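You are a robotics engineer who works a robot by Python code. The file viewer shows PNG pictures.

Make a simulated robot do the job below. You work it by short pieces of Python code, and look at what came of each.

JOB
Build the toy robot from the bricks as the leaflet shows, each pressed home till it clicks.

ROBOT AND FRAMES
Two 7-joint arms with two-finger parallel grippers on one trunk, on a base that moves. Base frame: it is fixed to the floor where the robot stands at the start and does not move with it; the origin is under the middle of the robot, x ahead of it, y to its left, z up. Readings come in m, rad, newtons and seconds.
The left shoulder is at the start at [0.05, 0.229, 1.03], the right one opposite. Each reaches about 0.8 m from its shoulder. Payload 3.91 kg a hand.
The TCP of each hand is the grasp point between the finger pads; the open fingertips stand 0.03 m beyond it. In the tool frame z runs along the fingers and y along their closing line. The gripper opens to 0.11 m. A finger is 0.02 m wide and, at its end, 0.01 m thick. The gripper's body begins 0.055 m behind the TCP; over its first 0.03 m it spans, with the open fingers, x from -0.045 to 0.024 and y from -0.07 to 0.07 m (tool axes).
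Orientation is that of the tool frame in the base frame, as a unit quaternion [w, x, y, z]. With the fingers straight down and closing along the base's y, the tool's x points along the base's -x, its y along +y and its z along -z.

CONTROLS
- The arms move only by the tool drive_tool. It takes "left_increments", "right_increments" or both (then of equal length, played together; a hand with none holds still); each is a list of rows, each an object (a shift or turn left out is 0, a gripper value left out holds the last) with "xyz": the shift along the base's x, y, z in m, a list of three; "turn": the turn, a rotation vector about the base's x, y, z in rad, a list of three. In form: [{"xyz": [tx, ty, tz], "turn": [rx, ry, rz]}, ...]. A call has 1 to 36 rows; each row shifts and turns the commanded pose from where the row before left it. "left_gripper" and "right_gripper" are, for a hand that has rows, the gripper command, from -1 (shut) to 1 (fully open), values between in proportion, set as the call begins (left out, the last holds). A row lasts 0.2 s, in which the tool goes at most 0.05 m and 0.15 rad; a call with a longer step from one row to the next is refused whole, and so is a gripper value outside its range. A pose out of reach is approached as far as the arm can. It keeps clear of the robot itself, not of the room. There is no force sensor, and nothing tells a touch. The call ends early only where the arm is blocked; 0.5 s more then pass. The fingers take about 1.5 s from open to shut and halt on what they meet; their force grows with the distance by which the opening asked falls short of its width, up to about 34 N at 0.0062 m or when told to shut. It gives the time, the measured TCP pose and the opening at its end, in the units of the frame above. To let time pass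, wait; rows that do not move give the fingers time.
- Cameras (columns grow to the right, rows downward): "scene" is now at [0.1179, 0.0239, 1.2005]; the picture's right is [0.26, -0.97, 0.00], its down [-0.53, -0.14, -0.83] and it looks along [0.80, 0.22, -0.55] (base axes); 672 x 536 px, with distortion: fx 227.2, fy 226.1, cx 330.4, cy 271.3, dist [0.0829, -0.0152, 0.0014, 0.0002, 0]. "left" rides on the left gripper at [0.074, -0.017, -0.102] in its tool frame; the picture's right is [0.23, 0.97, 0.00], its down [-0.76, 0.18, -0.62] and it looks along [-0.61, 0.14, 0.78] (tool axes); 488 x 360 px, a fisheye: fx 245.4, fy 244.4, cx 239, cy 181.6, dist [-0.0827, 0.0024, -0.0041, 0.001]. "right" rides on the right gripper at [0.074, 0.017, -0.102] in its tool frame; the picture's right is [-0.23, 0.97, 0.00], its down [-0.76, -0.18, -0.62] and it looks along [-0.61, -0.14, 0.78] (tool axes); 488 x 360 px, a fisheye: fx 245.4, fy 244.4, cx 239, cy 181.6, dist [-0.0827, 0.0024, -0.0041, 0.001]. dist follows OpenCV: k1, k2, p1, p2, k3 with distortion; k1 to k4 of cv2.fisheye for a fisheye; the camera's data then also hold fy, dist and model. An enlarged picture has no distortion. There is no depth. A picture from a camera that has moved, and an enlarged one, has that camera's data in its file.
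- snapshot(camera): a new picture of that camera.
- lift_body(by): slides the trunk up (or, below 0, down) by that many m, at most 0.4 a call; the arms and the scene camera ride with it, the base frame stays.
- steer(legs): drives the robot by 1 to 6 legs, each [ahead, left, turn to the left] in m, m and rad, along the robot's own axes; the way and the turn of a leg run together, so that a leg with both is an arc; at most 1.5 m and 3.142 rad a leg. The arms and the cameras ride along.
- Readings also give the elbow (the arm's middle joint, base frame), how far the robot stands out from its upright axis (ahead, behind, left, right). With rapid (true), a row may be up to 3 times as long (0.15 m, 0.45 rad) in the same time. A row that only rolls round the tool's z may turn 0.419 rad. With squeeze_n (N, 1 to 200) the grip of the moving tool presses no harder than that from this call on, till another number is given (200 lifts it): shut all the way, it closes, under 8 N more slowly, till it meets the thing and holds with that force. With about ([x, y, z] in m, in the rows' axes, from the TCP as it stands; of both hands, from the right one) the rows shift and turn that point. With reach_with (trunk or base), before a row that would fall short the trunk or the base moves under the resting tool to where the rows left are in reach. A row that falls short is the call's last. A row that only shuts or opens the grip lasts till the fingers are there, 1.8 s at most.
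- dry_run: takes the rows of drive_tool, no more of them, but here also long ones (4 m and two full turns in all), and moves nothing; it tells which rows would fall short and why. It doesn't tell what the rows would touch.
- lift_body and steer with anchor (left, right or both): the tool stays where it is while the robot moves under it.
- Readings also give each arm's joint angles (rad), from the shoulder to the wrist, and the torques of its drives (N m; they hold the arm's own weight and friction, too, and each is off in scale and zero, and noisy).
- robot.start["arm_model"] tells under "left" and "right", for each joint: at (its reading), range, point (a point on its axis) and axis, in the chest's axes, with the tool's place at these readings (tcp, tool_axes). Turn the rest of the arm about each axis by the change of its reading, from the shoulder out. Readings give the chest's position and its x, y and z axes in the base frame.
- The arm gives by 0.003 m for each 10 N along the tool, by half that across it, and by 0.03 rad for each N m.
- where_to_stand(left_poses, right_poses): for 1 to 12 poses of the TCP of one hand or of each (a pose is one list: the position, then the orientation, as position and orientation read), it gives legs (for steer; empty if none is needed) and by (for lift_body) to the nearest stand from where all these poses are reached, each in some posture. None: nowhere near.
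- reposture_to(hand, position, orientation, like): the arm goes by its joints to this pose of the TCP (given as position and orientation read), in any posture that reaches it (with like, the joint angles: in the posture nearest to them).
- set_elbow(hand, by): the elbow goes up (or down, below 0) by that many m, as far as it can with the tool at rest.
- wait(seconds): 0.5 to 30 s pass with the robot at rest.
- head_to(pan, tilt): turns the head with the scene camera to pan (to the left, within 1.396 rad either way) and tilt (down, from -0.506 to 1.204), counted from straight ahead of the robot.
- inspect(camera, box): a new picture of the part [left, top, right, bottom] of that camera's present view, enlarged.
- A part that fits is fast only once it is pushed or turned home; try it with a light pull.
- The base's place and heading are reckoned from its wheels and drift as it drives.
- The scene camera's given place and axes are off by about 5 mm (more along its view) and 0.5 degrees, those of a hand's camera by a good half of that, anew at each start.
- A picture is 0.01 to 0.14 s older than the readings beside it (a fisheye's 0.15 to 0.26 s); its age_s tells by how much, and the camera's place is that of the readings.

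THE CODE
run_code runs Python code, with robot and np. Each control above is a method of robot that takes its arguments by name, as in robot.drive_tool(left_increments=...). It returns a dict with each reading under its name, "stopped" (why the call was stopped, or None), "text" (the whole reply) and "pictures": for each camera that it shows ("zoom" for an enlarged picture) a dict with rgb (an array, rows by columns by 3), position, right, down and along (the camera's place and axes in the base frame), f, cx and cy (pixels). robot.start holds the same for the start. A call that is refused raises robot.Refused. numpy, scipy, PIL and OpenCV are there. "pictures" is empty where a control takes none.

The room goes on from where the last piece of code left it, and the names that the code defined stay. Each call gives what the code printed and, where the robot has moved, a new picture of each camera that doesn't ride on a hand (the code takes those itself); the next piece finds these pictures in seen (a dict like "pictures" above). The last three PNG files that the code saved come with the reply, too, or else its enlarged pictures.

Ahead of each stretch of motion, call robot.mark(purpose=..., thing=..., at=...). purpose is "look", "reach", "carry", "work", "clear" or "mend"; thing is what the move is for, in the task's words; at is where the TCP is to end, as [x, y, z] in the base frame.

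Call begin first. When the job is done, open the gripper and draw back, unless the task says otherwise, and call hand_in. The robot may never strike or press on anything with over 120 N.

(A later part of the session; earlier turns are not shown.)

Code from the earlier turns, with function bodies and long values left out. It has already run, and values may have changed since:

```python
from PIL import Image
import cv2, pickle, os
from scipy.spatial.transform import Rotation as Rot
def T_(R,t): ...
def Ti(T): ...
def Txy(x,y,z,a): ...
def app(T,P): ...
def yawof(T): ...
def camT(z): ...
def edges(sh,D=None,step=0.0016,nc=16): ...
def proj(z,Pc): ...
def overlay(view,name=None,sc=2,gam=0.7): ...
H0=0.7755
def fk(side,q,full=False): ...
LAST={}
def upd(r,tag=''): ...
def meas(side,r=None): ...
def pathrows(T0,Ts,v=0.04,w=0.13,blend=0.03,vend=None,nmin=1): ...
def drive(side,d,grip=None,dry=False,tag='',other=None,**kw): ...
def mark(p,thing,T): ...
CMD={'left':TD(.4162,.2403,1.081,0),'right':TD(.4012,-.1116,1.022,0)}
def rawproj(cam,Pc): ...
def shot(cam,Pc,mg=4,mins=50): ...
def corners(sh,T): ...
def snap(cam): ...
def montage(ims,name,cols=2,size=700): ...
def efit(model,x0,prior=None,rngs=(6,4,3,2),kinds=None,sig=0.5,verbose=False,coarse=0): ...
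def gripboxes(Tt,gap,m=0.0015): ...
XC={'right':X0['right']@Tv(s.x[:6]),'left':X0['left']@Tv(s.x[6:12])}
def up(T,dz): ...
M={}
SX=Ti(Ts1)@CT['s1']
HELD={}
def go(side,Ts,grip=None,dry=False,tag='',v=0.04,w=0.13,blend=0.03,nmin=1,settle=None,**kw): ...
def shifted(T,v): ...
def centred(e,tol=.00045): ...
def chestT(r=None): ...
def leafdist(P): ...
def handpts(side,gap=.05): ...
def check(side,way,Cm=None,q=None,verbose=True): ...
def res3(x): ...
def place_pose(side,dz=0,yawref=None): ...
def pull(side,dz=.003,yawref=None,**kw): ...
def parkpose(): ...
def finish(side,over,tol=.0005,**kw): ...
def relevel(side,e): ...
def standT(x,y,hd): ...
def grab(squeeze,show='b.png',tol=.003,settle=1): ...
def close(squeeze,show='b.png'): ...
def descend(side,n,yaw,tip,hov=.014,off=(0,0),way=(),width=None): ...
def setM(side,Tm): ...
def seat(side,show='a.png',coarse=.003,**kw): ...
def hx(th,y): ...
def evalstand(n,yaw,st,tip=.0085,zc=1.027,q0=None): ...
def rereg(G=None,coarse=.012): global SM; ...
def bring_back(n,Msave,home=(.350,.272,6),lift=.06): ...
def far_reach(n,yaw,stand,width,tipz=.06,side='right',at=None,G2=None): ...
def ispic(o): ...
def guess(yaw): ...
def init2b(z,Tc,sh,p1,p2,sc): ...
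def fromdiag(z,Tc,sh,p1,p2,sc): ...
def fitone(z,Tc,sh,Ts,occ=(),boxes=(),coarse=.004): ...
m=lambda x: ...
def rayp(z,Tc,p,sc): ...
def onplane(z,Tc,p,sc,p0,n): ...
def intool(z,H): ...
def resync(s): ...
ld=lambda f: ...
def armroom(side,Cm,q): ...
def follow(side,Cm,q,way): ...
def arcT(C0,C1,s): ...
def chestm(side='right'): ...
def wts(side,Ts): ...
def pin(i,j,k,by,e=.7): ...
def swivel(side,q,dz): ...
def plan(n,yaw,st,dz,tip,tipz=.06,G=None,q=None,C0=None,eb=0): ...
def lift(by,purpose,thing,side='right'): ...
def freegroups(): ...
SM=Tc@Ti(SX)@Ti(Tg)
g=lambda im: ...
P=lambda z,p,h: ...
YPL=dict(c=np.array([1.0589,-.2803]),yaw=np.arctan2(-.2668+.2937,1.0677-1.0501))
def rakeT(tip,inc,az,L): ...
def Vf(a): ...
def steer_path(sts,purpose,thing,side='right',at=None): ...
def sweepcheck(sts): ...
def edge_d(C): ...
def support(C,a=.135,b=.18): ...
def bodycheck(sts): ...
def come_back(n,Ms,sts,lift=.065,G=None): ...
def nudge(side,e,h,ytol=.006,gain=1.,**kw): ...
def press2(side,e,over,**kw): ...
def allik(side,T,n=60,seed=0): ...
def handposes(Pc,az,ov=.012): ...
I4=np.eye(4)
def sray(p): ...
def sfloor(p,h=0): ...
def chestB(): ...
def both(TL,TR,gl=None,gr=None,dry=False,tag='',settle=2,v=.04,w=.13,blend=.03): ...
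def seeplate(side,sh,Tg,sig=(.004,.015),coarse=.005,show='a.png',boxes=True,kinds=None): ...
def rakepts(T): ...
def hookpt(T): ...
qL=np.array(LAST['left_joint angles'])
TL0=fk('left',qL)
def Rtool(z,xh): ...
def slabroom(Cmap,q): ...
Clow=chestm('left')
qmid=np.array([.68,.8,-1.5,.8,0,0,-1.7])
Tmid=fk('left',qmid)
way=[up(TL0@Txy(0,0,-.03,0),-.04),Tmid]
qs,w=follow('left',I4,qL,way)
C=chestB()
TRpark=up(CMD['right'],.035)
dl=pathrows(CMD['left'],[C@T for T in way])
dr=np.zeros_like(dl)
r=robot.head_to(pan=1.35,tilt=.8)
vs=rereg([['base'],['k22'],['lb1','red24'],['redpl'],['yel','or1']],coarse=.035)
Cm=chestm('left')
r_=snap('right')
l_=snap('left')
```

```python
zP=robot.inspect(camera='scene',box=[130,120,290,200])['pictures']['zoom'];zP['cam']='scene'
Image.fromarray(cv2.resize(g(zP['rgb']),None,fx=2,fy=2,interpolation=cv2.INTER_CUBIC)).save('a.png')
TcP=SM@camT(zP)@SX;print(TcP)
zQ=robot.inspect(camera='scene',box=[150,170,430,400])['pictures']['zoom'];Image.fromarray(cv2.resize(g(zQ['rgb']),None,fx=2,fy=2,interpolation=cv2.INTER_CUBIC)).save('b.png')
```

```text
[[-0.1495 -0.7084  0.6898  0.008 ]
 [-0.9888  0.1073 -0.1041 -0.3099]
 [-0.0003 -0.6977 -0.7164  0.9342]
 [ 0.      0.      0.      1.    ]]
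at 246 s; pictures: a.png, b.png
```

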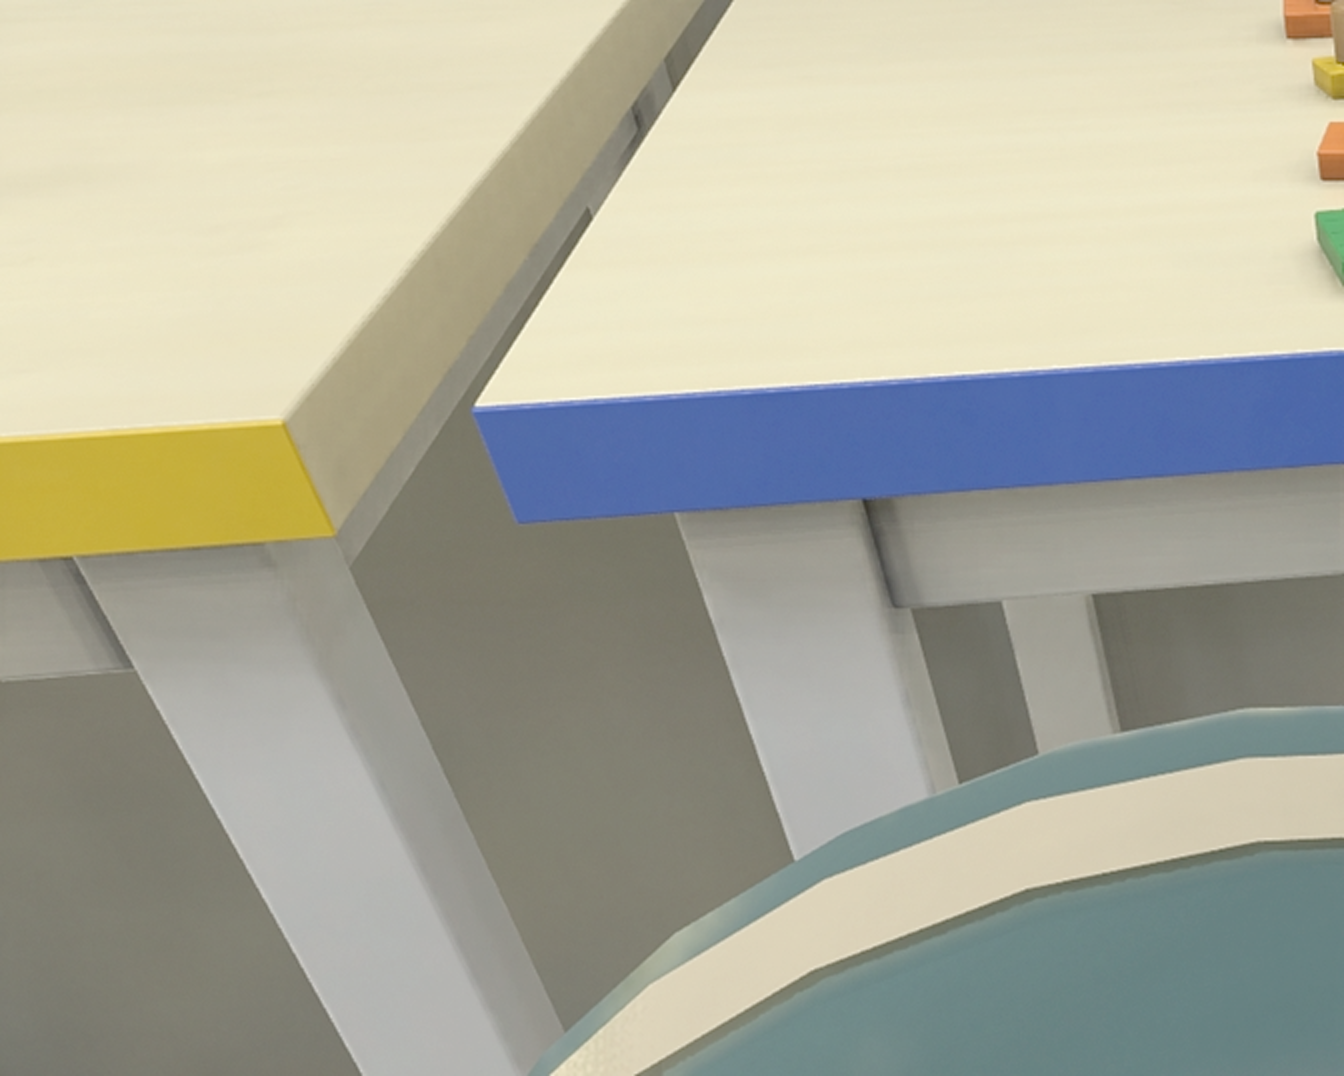

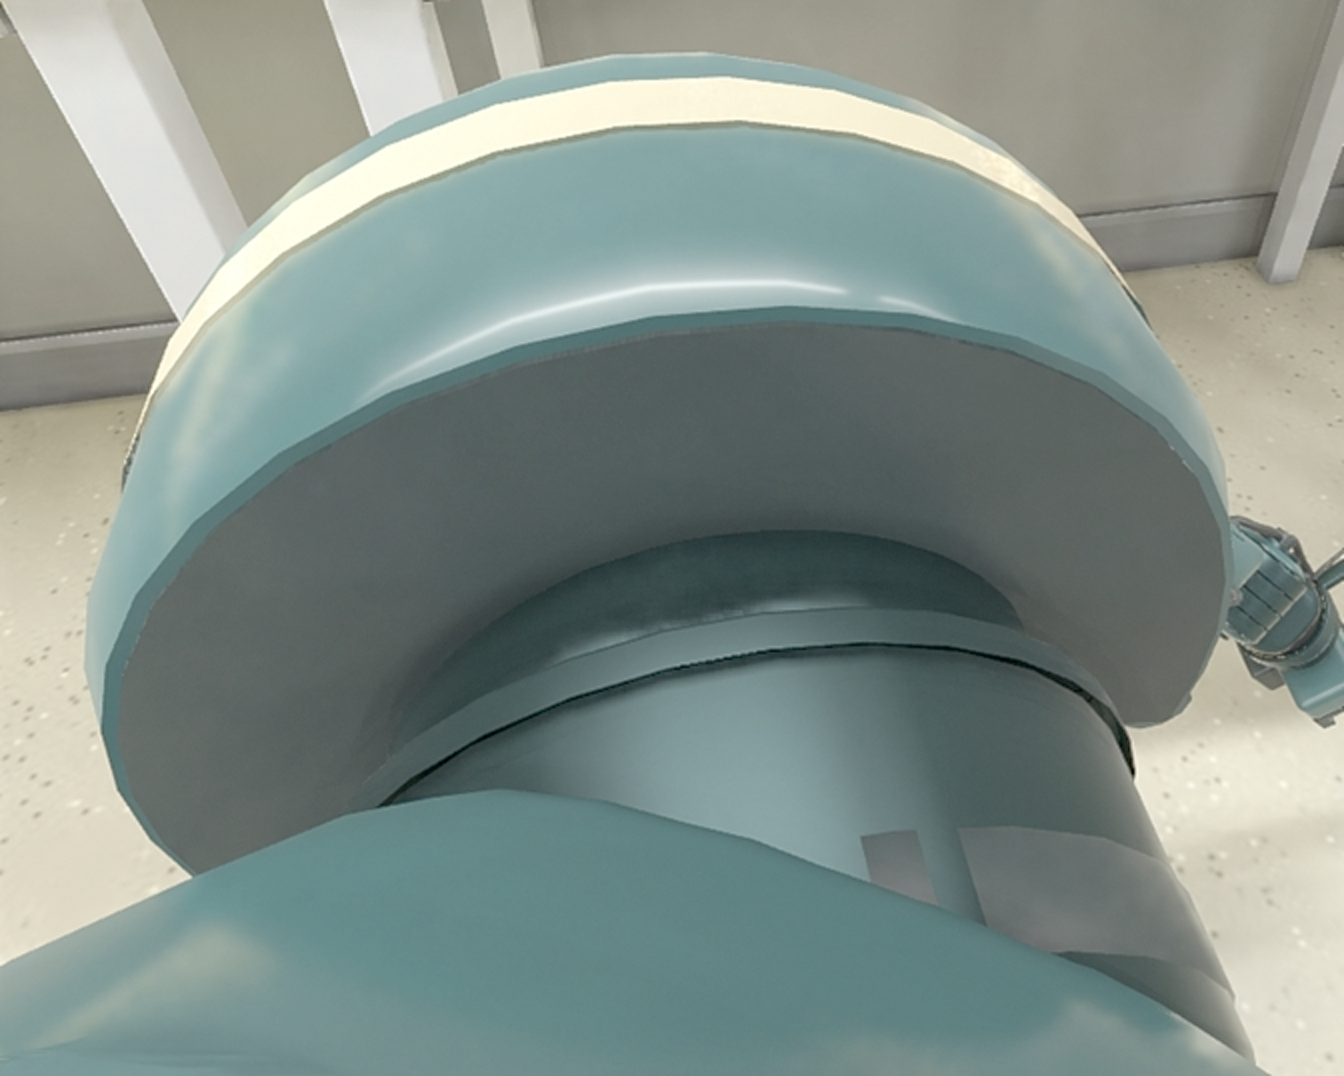

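```python
n_=np.array([1,.0525,0]);c2=np.array([.5501,-.1065,H0])
print('top corner',onplane(zP,TcP,(474,407),2,c2,n_),'bottom',onplane(zP,TcP,(519,523),2,c2,n_))
for sb in(.02,.03,.04):
    print(sb,'apron bottom',onplane(zP,TcP,(898,607),2,c2+[sb,0,0],n_),onplane(zP,TcP,(1344,574),2,c2+[sb,0,0],n_),'leg right edge',onplane(zP,TcP,(890,610),2,c2+[.02,0,0],n_),'leg left',onplane(zP,TcP,(676,514),2,c2+[.02,0,0],n_))
def apron(P):
    dx=(.531-.0525*(P[:,1]-.274)+.028)-P[:,0];dz=np.maximum(.716-P[:,2],P[:,2]-.75);return np.hypot(np.maximum(dx,0),np.maximum(dz,0))
for q4,q6,q2 in((.13,0,.588),(.25,-.1,.542),(.35,-.15,.49),(.35,0,.44)):
    q=np.array([0,q2,1.57,q4,0,q6,-1.57]);T,p,a=fk('left',q,True);h=hookpt(T)-p[1];xs=1.039-h[1];u=(p[3]-p[1])[1:];u/=np.linalg.norm(u)
    ds=[abs(np.cross(u,np.array([.561+sb-xs,z_-.78]))) for sb,z_ in((0,.749),(.028,.716))]
    print(q4,q6,'hook',np.round(h,3),'shoulder x',round(xs,3),'axis to slab, apron',np.round(ds,3))
```

```text
top corner [ 0.5502 -0.1077  0.7753] bottom [ 0.5501 -0.1074  0.7497]
0.02 apron bottom [ 0.5741 -0.1834  0.7156] [ 0.5803 -0.3004  0.7149] leg right edge [ 0.574  -0.1812  0.715 ] leg left [ 0.5717 -0.137   0.7425]
0.03 apron bottom [ 0.584  -0.1812  0.7118] [ 0.5903 -0.3002  0.7111] leg right edge [ 0.574  -0.1812  0.715 ] leg left [ 0.5717 -0.137   0.7425]
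0.04 apron bottom [ 0.5939 -0.179   0.708 ] [ 0.6003 -0.3     0.7073] leg right edge [ 0.574  -0.1812  0.715 ] leg left [ 0.5717 -0.137   0.7425]
0.13 0 hook [ 0.     0.601 -0.772] shoulder x 0.438 axis to slab, apron [0.079 0.081]
0.25 -0.1 hook [ 0.     0.599 -0.772] shoulder x 0.44 axis to slab, apron [0.082 0.086]
0.35 -0.15 hook [ 0.     0.595 -0.772] shoulder x 0.444 axis to slab, apron [0.084 0.09 ]
0.35 0 hook [ 0.001  0.599 -0.766] shoulder x 0.44 axis to slab, apron [0.091 0.1  ]
at 246 s; pictures: none, as the robot has not moved
```

```python
def slabroom(Cmap,q):
    Tt,p,a=fk('left',q,True);T=Cmap@Tt;p=app(Cmap,p);s=np.linspace(0,1,24)[:,None]
    parts=(('upper',p[1]+s*(p[3]-p[1]),.058),('fore',p[3]+s*(p[5]-p[3]),.05),('wrist',p[5]+s*(app(T,[0,0,-.11])-p[5]),.045),('hand',app(T,handpts('left',.032)),0),('rake',app(T,[[0,0,z] for z in np.linspace(.03,.177,6)]),.016))
    def slab(P):
        dx=(.531-.0525*(P[:,1]-.274))-P[:,0];dz=np.maximum(.749-P[:,2],P[:,2]-.7755)
        return np.minimum(np.hypot(np.maximum(dx,0),np.maximum(dz,0)),np.hypot(np.maximum(dx+.028,0),np.maximum(np.maximum(.711-P[:,2],P[:,2]-.75),0)))
    def leg(P): return np.min([np.hypot(np.maximum(abs(P[:,0]-c[0])-.021,0),np.maximum(abs(P[:,1]-c[1])-.022,0)) for c in((.593,-.158),(.587,-.015),(.64,-1.16),(1.17,-.129))],0)
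    return dict(slab=round(float(min(slab(P).min()-r for n,P,r in parts)),3),leg=round(float(min(leg(P).min()-r for n,P,r in parts)),3),floor=round(float(hookpt(T)[2]),3))
def chestL():
    Cm=Ti(M['left'])@chestT();Cm[2,3]=LAST['chest position'][2]-.002;return Cm
qL=np.array(LAST['left_joint angles']);qf=np.array([.22,.57,1.57,.35,0,-.15,-1.57]);Cl=chestL()
for s_ in np.linspace(0,1,9): print(round(s_,2),slabroom(Cl,qL+(qf-qL)*s_))
Tf=chestB()@fk('left',qf)
def quatof(T): return [float(a) for a in np.roll(Rot.from_matrix(T[:3,:3]).as_quat(),1)]
def repost(side,T,like,purpose,thing):
    mark(purpose,thing,T);r=robot.reposture_to(hand=side,position=[float(a) for a in T[:3,3]],orientation=quatof(T),like=[float(a) for a in like]);upd(r,'reposture');CMD[side]=T.copy();m=meas(side)
    print('reposture t',r['time_s'],'stopped',r['stopped'],'q',r[side+'_joint angles'],'meas-cmd',np.round((m[:3,3]-T[:3,3])*1e3,1),np.round(Rot.from_matrix(m[:3,:3]@T[:3,:3].T).as_rotvec()*1e3,1),'gap',r[side+'_finger_gap'],'chest',r['chest position'])
try:
    repost('left',Tf,qf,'mend','blue plate as a rake for the fallen yellow plate')
except robot.Refused as ex: print('refused',ex)
l_=snap('left');Image.fromarray(cv2.resize(g(l_['rgb']),None,fx=2.6,fy=2.6,interpolation=cv2.INTER_CUBIC)).save('a.png')
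```

```text
0.0 {'slab': 0.183, 'leg': 0.26, 'floor': 0.105}
0.12 {'slab': 0.192, 'leg': 0.219, 'floor': 0.19}
0.25 {'slab': 0.2, 'leg': 0.159, 'floor': 0.259}
0.38 {'slab': 0.179, 'leg': 0.182, 'floor': 0.3}
0.5 {'slab': 0.192, 'leg': 0.252, 'floor': 0.306}
0.62 {'slab': 0.192, 'leg': 0.244, 'floor': 0.278}
0.75 {'slab': 0.204, 'leg': 0.223, 'floor': 0.223}
0.88 {'slab': 0.223, 'leg': 0.142, 'floor': 0.152}
1.0 {'slab': 0.244, 'leg': 0.077, 'floor': 0.077}
refused it found no way there; nothing moved
at 246 s; pictures: scene, a.png
```

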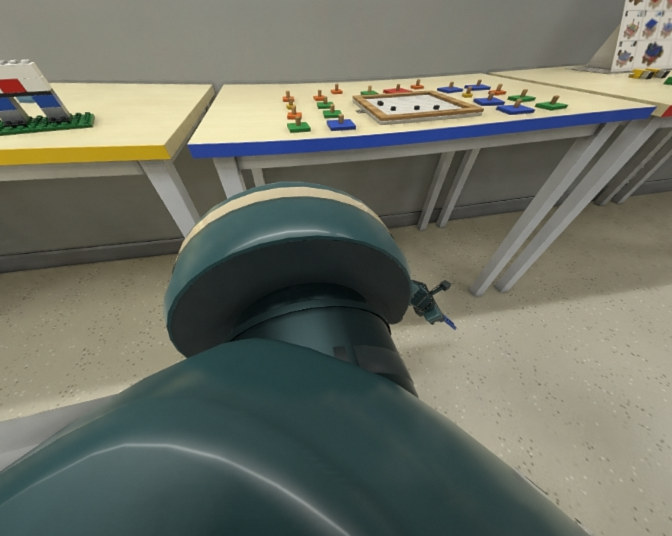

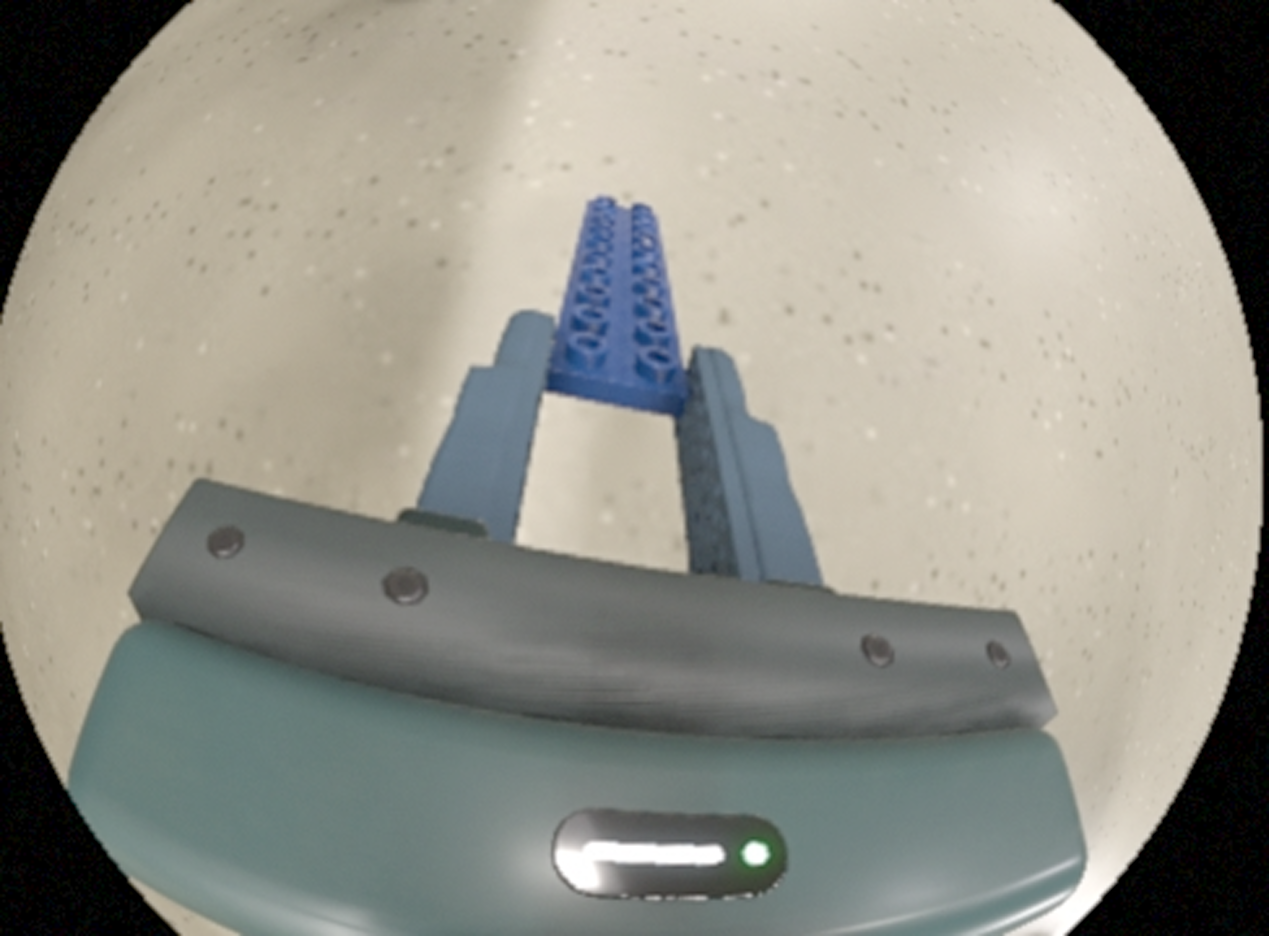

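```python
def bow(q0,q1):
    P=np.array([fk('left',q0+(q1-q0)*s)[:3,3] for s in np.linspace(0,1,21)]);u=P[-1]-P[0];L=np.linalg.norm(u)+1e-9;u/=L;t=np.clip((P-P[0])@u,0,L)
    return round(float(np.linalg.norm(P-P[0]-t[:,None]*u,axis=1).max()),3),round(float(min(P[0,2],P[-1,2])-P[:,2].min()),3)
for qf in([.22,.57,1.57,.35,0,-.15,-1.57],[.22,.6,1.2,.35,0,-.15,-1.2],[.22,.65,.8,.35,.7,-.15,-1.5],[.3,.6,1.57,.3,0,-.15,-1.57],[.22,.5,1.57,.6,0,-.45,-1.57],[.2,.68,0,.35,1.57,-.2,-1.57]):
    qf=np.array(qf);print(qf,bow(qL,qf),slabroom(Cl,qf))
# Cartesian way, both senses of roll
Tf=fk('left',np.array([.22,.57,1.57,.35,0,-.15,-1.57]));T0=fk('left',qL)
for qm in([.45,.7,0,.45,0,0,-1.7],):
    Tm_=fk('left',np.array(qm));qs,w=follow('left',I4,qL,[Tm_,Tf]);print(w,np.round(qs[::3],2),np.round(qs[-1],2))
    C=chestB();go('left',[C@Tm_,C@Tf],dry=True,settle=0,w=.14)
for e_ in(.0,.003,.006,.009):
    go('left',[C@Tm_,C@Tf@Txy(0,0,e_,0)],dry=True,settle=0,w=.14)
```

```text
[ 0.22  0.57  1.57  0.35  0.   -0.15 -1.57] (0.244, 0.0) {'slab': 0.244, 'leg': 0.077, 'floor': 0.077}
[ 0.22  0.6   1.2   0.35  0.   -0.15 -1.2 ] (0.203, 0.0) {'slab': 0.233, 'leg': 0.116, 'floor': 0.104}
[ 0.22  0.65  0.8   0.35  0.7  -0.15 -1.5 ] (0.154, 0.0) {'slab': 0.22, 'leg': 0.161, 'floor': 0.13}
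[ 0.3   0.6   1.57  0.3   0.   -0.15 -1.57] (0.254, 0.0) {'slab': 0.232, 'leg': 0.116, 'floor': 0.088}
[ 0.22  0.5   1.57  0.6   0.   -0.45 -1.57] (0.243, 0.0) {'slab': 0.245, 'leg': 0.071, 'floor': 0.081}
[ 0.2   0.68  0.    0.35  1.57 -0.2  -1.57] (0.07, 0.0) {'slab': 0.23, 'leg': 0.204, 'floor': 0.06}
1.9685679593498134e-05 [[ 0.64  0.82 -1.42  0.82  0.24 -0.01 -1.95]
 [ 0.43  0.84 -0.96  0.82  0.21 -0.01 -1.96]
 [ 0.31  0.81 -0.6   0.79  0.21 -0.   -1.95]
 [ 0.28  0.76 -0.33  0.72  0.22 -0.01 -1.94]
 [ 0.35  0.72 -0.11  0.59  0.23 -0.01 -1.92]
 [ 0.37  0.64  0.25  0.53  0.16 -0.04 -1.96]
 [ 0.28  0.51  0.65  0.64  0.07 -0.09 -1.96]
 [ 0.25  0.43  0.91  0.69  0.04 -0.11 -1.92]
 [ 0.25  0.4   1.13  0.68  0.04 -0.13 -1.86]
 [ 0.26  0.41  1.32  0.63  0.05 -0.16 -1.79]
 [ 0.25  0.49  1.52  0.49  0.04 -0.17 -1.7 ]] [ 0.23  0.57  1.63  0.35  0.01 -0.15 -1.65]
dry 23 every row is in reach
dry 23 every row is in reach
dry 23 every row is in reach
dry 23 every row is in reach
dry 23 left hand would fall short: row 23 (row 23: the arm is stretched; short by 0.007 m and 0.035 rad; no clear posture reaches the last pose from here; it does with the base 0.071 m ahead and 0.071 to the left; with reach_with the robot looks for a place from which the rows are in reach)
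at 246 s; pictures: scene
```

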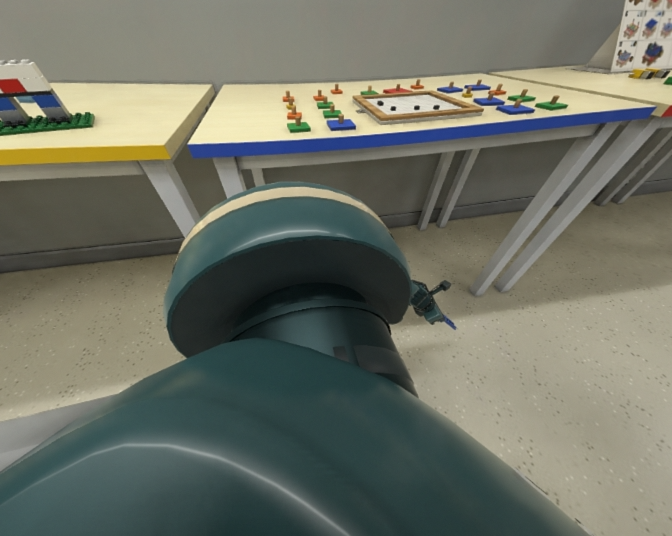

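```python
qs,w=follow('left',I4,qL,[Tm_,Tf]);rs=[slabroom(Cl,q) for q in qs];print({k:min(r[k] for r in rs) for k in rs[0]})
a=np.radians(133);Tview=T_(Rtool([np.cos(a),np.sin(a),-.3],[np.sin(a),-np.cos(a),0]),[.33,.12,-.04])
qR=np.array(LAST['right_joint angles']);q2,w2=follow('right',I4,qR,[Tview]);print(w2,np.round(q2[-1],2),np.round(fk('right',q2[-1],True)[1],2).tolist())
Ci=Ti(Tview@XC['right']);print(np.round(rawproj('right',app(Ci,[[.05,.229,0],[.05,.35,-.03],[.05,.4,-.25]]))))
C=chestB();r=both([C@Tm_,C@Tf],C@Tview,dry=True,w=.14)
if 'short' not in r['text'] and min(r_['floor'] for r_ in rs)>.03:
    mark('mend','blue plate as a rake for the fallen yellow plate',C@Tf)
    both([C@Tm_,C@Tf],C@Tview,w=.14,tag='rake out');print(LAST['left_joint angles'],LAST['chest position'],slabroom(chestL(),np.array(LAST['left_joint angles'])))
    r_=snap('right');l_=snap('left');montage([g(r_['rgb']),g(l_['rgb'])],'b.png',cols=2,size=900)
```

```text
{'slab': 0.183, 'leg': 0.077, 'floor': 0.077}
2.701990698751882e-06 [ 1.31  0.23 -1.2   1.58 -0.72  1.2   0.47] [[0.05, -0.16, 0.0], [0.05, -0.23, 0.0], [0.14, -0.25, -0.02], [0.35, -0.28, -0.07], [0.39, -0.2, -0.05], [0.45, -0.01, 0.01], [0.42, 0.03, -0.0]]
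[[191. 158.]
 [187.  97.]
 [278.  52.]]
dry 25 every row is in reach
  end errors [ 0.   0.   0.   0.6 -0.1  0.2] [ 0.  0.  0.  0.  0. -0.]
rake out t 252.3 cmd [ 0.7025 -0.3823  0.2124] meas-cmd mm [-2.9 -1.3 -2.7] mrad [ 1.1 -0.1 -1.9] gap 0.0308
  right meas-cmd [-0.4  0.7  0.5] gap 0.0307
[0.216, 0.529, 1.56, 0.422, -0.005, -0.18, -1.555] [-0.0807, -0.2694, 0.7805] {'slab': 0.255, 'leg': 0.078, 'floor': 0.074}
at 252 s; pictures: scene, b.png
```

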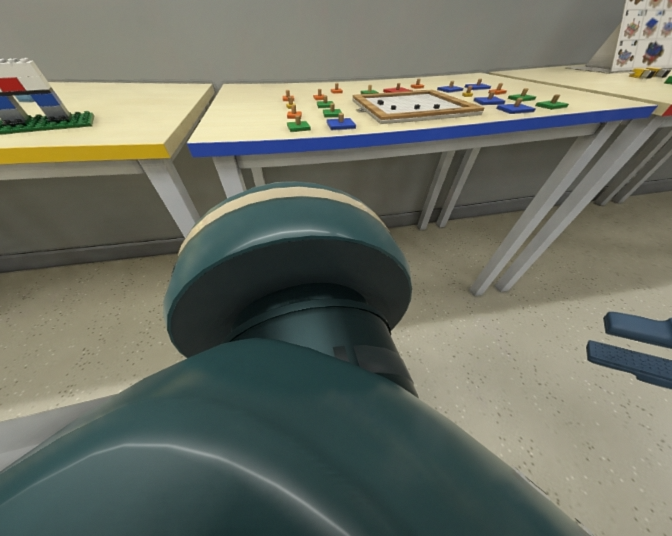

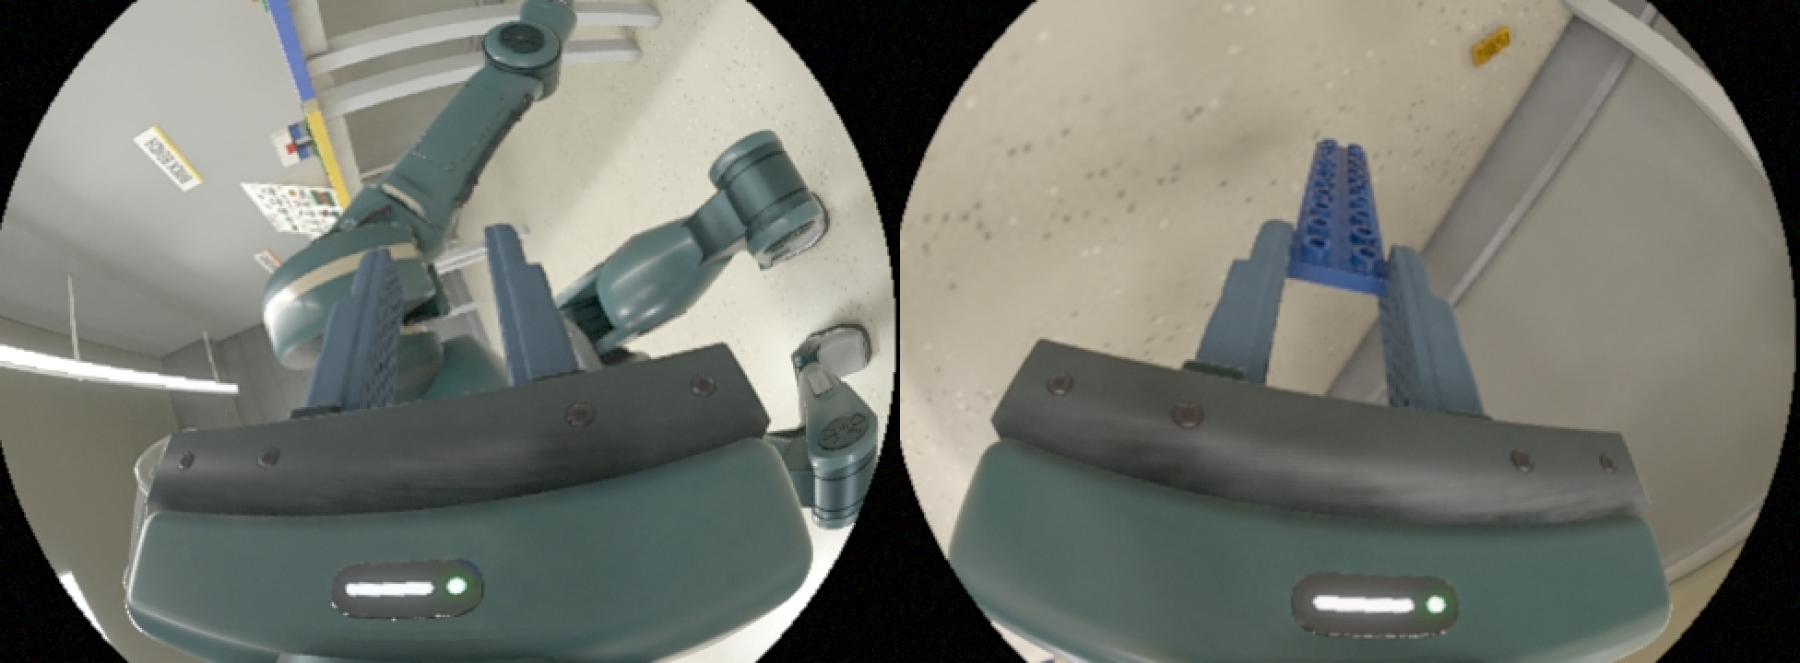

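```python
zU=robot.inspect(camera='left',box=[295,5,345,50])['pictures']['zoom'];zU['cam']='left'
zS=robot.inspect(camera='right',box=[130,10,310,200])['pictures']['zoom'];zS['cam']='right'
Image.fromarray(cv2.resize(g(zU['rgb']),None,fx=2,fy=2,interpolation=cv2.INTER_CUBIC)).save('a.png')
def shoulderview(z,name,Cl=None):
    """the left arm's plane drawn into the right camera's picture: axis (magenta), table section (yellow), grid of 1 cm offsets"""
    Cl=chestL() if Cl is None else Cl;Tc=Cl@fk('right',np.array(LAST['right_joint angles']))@XC['right'];q=np.array(LAST['left_joint angles']);p=app(Cl,fk('left',q,True)[1])
    im=cv2.resize(g(z['rgb']),None,fx=2.5,fy=2.5,interpolation=cv2.INTER_CUBIC)
    def dots(P,col,r=2):
        for u,v in proj(z,app(Ti(Tc),P)): cv2.circle(im,(int(u*2.5),int(v*2.5)),r,col,-1)
    u=(p[3]-p[1])/np.linalg.norm(p[3]-p[1]);nrm=np.array([1.,0,1]);nrm-=u*(nrm@u);nrm/=np.linalg.norm(nrm);s=np.arange(-.06,.31,.02)[:,None]
    dots(p[1]+s*u,(255,0,255),4)
    for o,col in((.03,(0,255,0)),(.04,(0,200,255)),(.05,(255,0,0)),(.06,(0,0,255)),(.07,(255,128,0)),(.08,(0,0,0))): dots(p[1]+s*u+nrm*o,col)
    ys=np.arange(-.45,-.1,.02)
    for dx,zz in((0,.7755),(0,.749),(.028,.711)): dots(np.c_[.531-.0525*(ys-.274)+dx,ys,np.full(len(ys),zz)],(255,255,0))
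    Image.fromarray(im).save(name)
shoulderview(zS,'b.png')
```

```text
at 252 s; pictures: a.png, b.png
```

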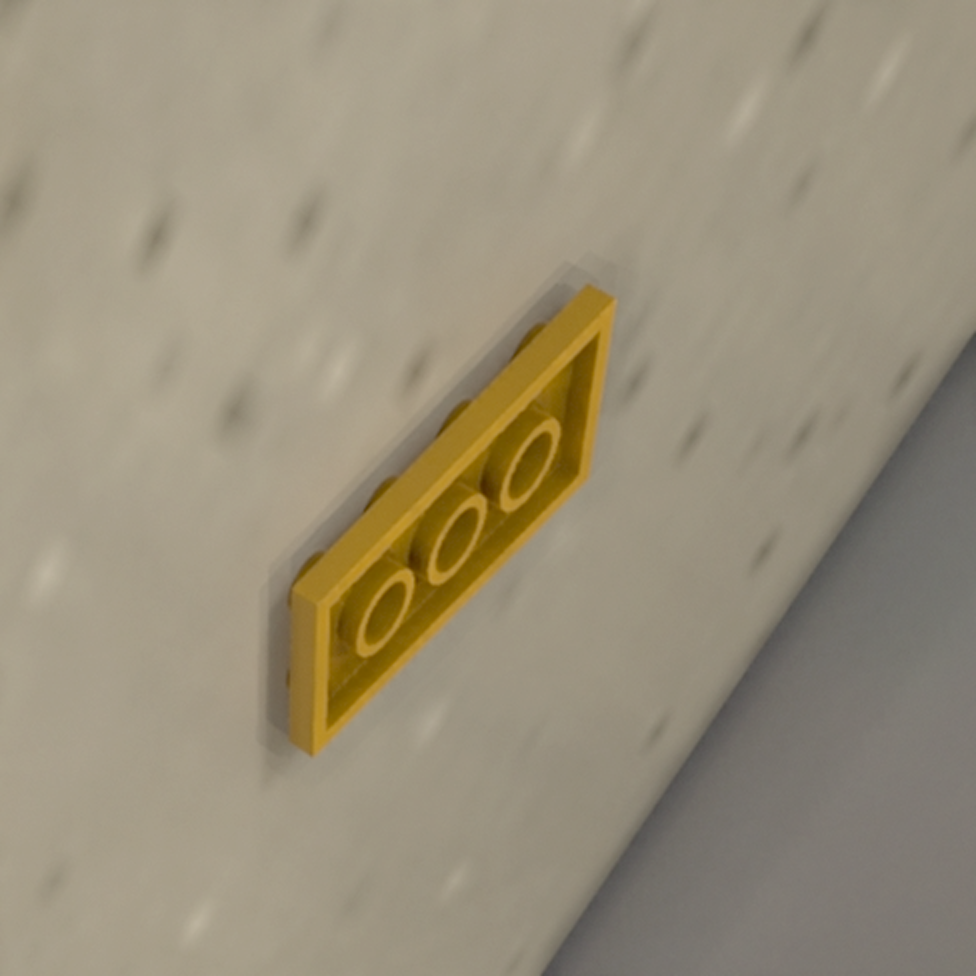

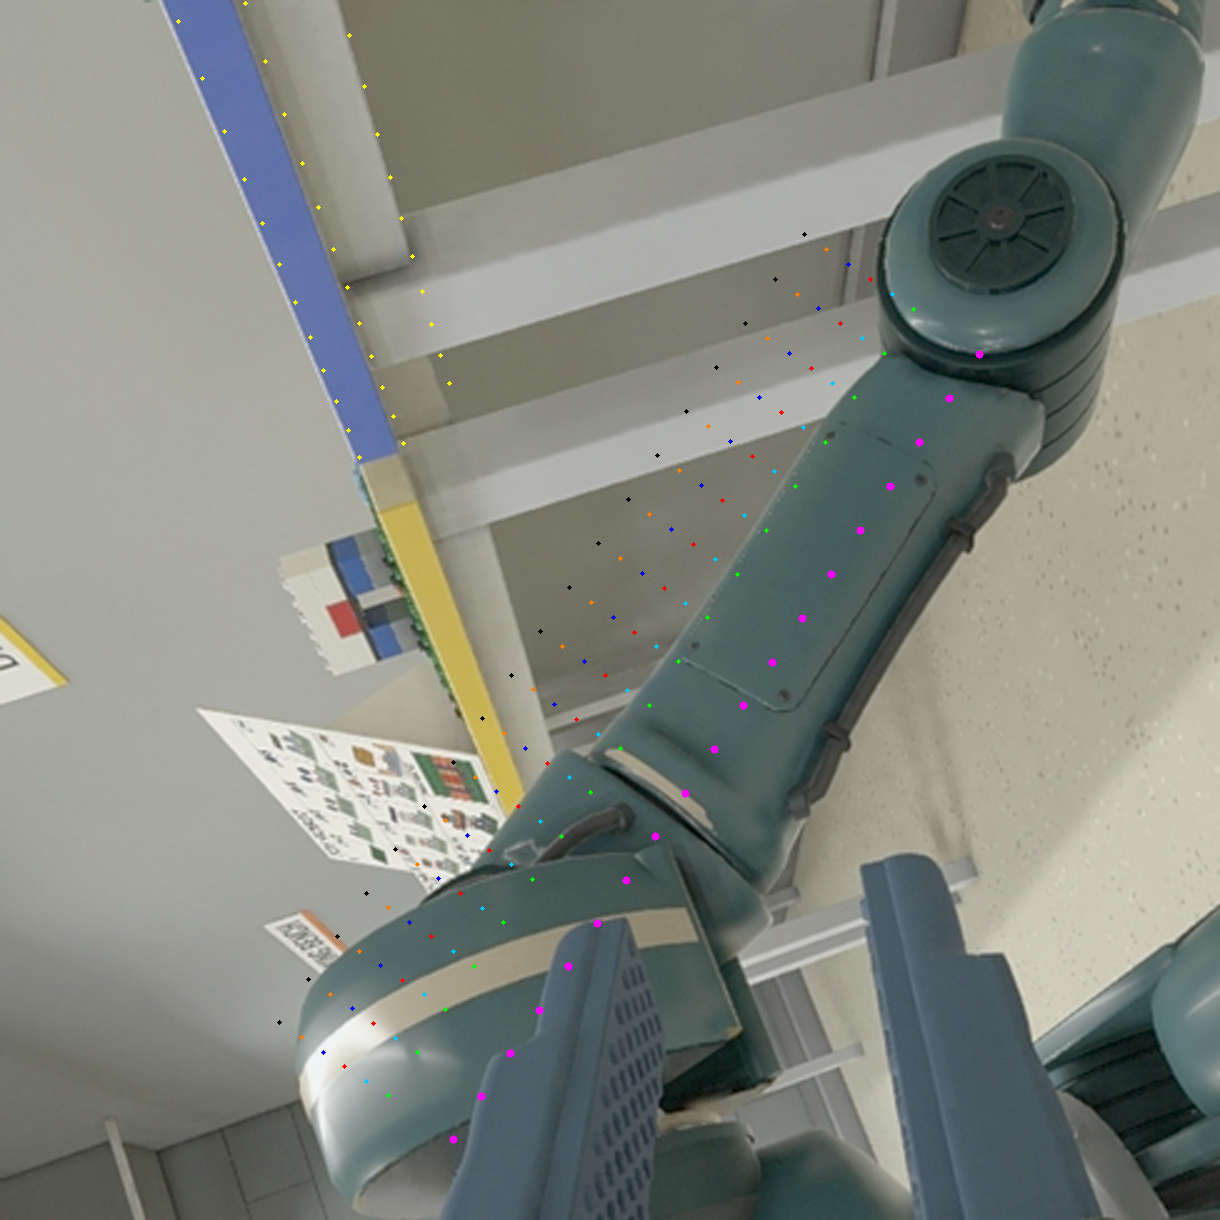

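```python
UD=dict(w=.0028,ro=.0063,ri=.0047)
_edges0=globals().get('_edges0',edges)
def edges(sh,D=None,step=0.0016,nc=16):
    P,Tn,K=_edges0(sh[:3],D,step,nc)
    if len(sh)<4: return P,Tn,K
    keep=K<3;P,Tn,K=[P[keep]],[Tn[keep]],[K[keep]];a=sh[0]*.008-.0001-UD['w'];b=sh[1]*.008-.0001-UD['w']
    for p,q,n in(([-a,-b],[a,-b],30),([-a,b],[a,b],30),([-a,-b],[-a,b],14),([a,-b],[a,b],14)):
        s=(np.arange(n)+.5)/n;p=np.r_[p,0.];q=np.r_[q,0.];P.append(p+s[:,None]*(q-p));Tn.append(np.tile((q-p)/np.linalg.norm(q-p),(n,1)));K.append(np.full(n,6))
    th=(np.arange(24)+.5)*2*np.pi/24;c=np.c_[np.cos(th),np.sin(th),0*th];tn=np.c_[-np.sin(th),np.cos(th),0*th]
    for x in(-.016,0,.016):
        for r,k in((UD['ro'],7),(UD['ri'],8)): P.append(c*r+[x,0,0]);Tn.append(tn);K.append(np.full(24,k))
    return np.vstack(P),np.vstack(Tn),np.concatenate(K)
SU=(4,2,'p','u');FLIP=T_(np.diag([1.,-1,-1]),[0,0,.0105])
def ypose(x,y,z,a): return Txy(x,y,z,a)@FLIP
XL=XC['left']
def toolL(): 
    T=Ti(M['left'])@meas('left');T[2,3]=meas('left')[2,3];return T      # map x,y; height above the floor
def seefloor(Y,coarse=.012,sig=(.01,.01,.006,.15),z=None,show='a.png',mins=45,mg=10,occl=True):
    """Y=(x,y,z,yaw) guess of the upturned plate; returns it as seen from the left tool (tool pose as read)"""
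    T=toolL();Tc=T@XL;Y=np.array(Y,float)
    if z is None: z=shot('left',app(Ti(Tc),np.vstack([corners(SU,ypose(*Y))])),mg=mg,mins=mins)
    oth=[((10,2,'p'),T@HELD['left']['T'],0)] if occl and 'left' in HELD and HELD['left']['n']=='b210' else []
    m=lambda x:[(z,Tc,[(SU,ypose(*(Y+x)),1)]+oth,gripboxes(T,LAST['left_finger_gap'],.001))]
    x,info=efit(m,np.zeros(4),prior=lambda x:x/np.array(sig),coarse=coarse,rngs=(8,5,3,2))
    if show: overlay(m(x)[0],show)
    print('floor piece',np.round((Y+x)[:3],4),round(np.degrees((Y+x)[3]),1),'change',np.round(x*1e3,1),'sd',np.round(info['sd']*1e3,2),info['n'],info['med'],info['inl']);return Y+x,z
Y,_=seefloor([1.0589,-.2803,0,YPL['yaw']],coarse=.02,z=zU);Y,_=seefloor(Y,coarse=0,z=zU)
print('hook',hookpt(toolL()))
```

```text
floor piece [ 1.0711 -0.2814 -0.0021] 56.5 change [12.2 -1.1 -2.1 -4.6] sd [1.02 0.09 0.57 3.8 ] 421 0.34 1.0
floor piece [ 1.0714 -0.2813 -0.0023] 56.5 change [ 0.3  0.  -0.2 -0.1] sd [1.04 0.09 0.58 3.8 ] 421 0.34 1.0
hook [ 0.8167 -0.4098  0.0759]
at 252 s; pictures: a.png
```

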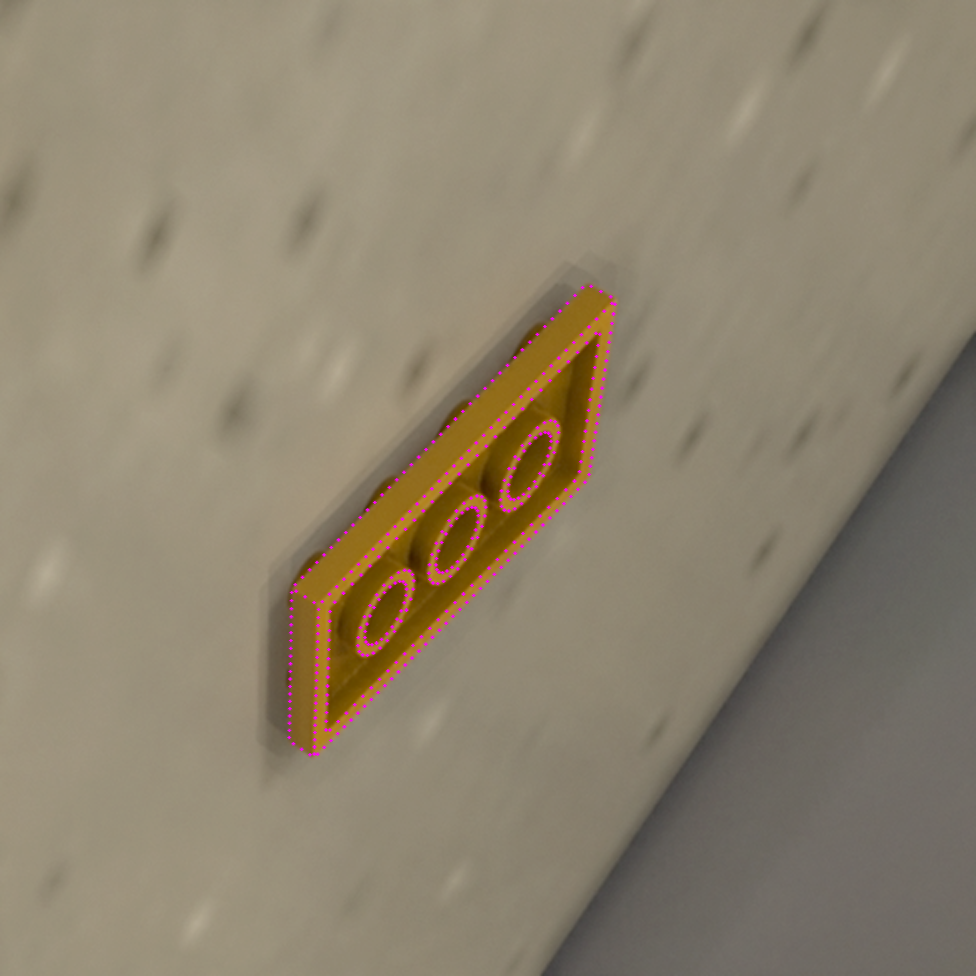

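```python
Cl=chestL();q=np.array(LAST['left_joint angles']);N=standT(.211,-.276,np.degrees(yawof(Cl)));N[2,3]=Cl[2,3]
rs=[slabroom(arcT(Cl,N,s_),q) for s_ in np.linspace(0,1,21)];print({k:min(r[k] for r in rs) for k in rs[0]},app(N,[.05,.229,0]))
steer_path([(.211,-.276,np.degrees(yawof(Cl)))],'mend','fallen yellow 2x4 plate',side='left')
print(LAST['left_joint angles'],'shoulder',app(chestL(),[.05,.229,0]),slabroom(chestL(),np.array(LAST['left_joint angles'])))
zS=robot.inspect(camera='right',box=[130,10,310,200])['pictures']['zoom'];shoulderview(zS,'b.png')
Y,_=seefloor(Y,coarse=.02,mg=25);Y,_=seefloor(Y,coarse=.002);print('hook',hookpt(toolL()))
```

```text
{'slab': 0.022, 'leg': 0.078, 'floor': 0.074} [ 0.4431 -0.3088  0.7785]
steer t 255.4 legs [[0.03, 0.287, 0.0]] chest [0.2002, -0.275, 0.7801] -85.11 stopped None [array([-3.2, -1.5, -4.1]), array([-0.3,  0.9,  0.2])] gaps 0.0308 0.0307
[0.216, 0.529, 1.56, 0.422, -0.005, -0.18, -1.555] shoulder [ 0.4361 -0.3074  0.7781] {'slab': 0.028, 'leg': 0.097, 'floor': 0.074}
floor piece [ 1.063  -0.2803 -0.0013] 56.4 change [-8.4  1.   1.  -2.6] sd [ 3.24  0.11  4.85 12.97] 58 0.57 0.86
Traceback (most recent call last):
  File "code143", line 6, in <module>
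    Y,_=seefloor(Y,coarse=.02,mg=25);Y,_=seefloor(Y,coarse=.002);print('hook',hookpt(toolL()))
                                         ~~~~~~~~^^^^^^^^^^^^^^^
  File "code142", line 21, in seefloor
    if z is None: z=shot('left',app(Ti(Tc),np.vstack([corners(SU,ypose(*Y))])),mg=mg,mins=mins)
                    ~~~~^^^^^^^^^^^^^^^^^^^^^^^^^^^^^^^^^^^^^^^^^^^^^^^^^^^^^^^^^^^^^^^^^^^^^^^
Refused: -1 is not a number from 0 to 360
at 255 s; pictures: scene, b.png, a.png
```

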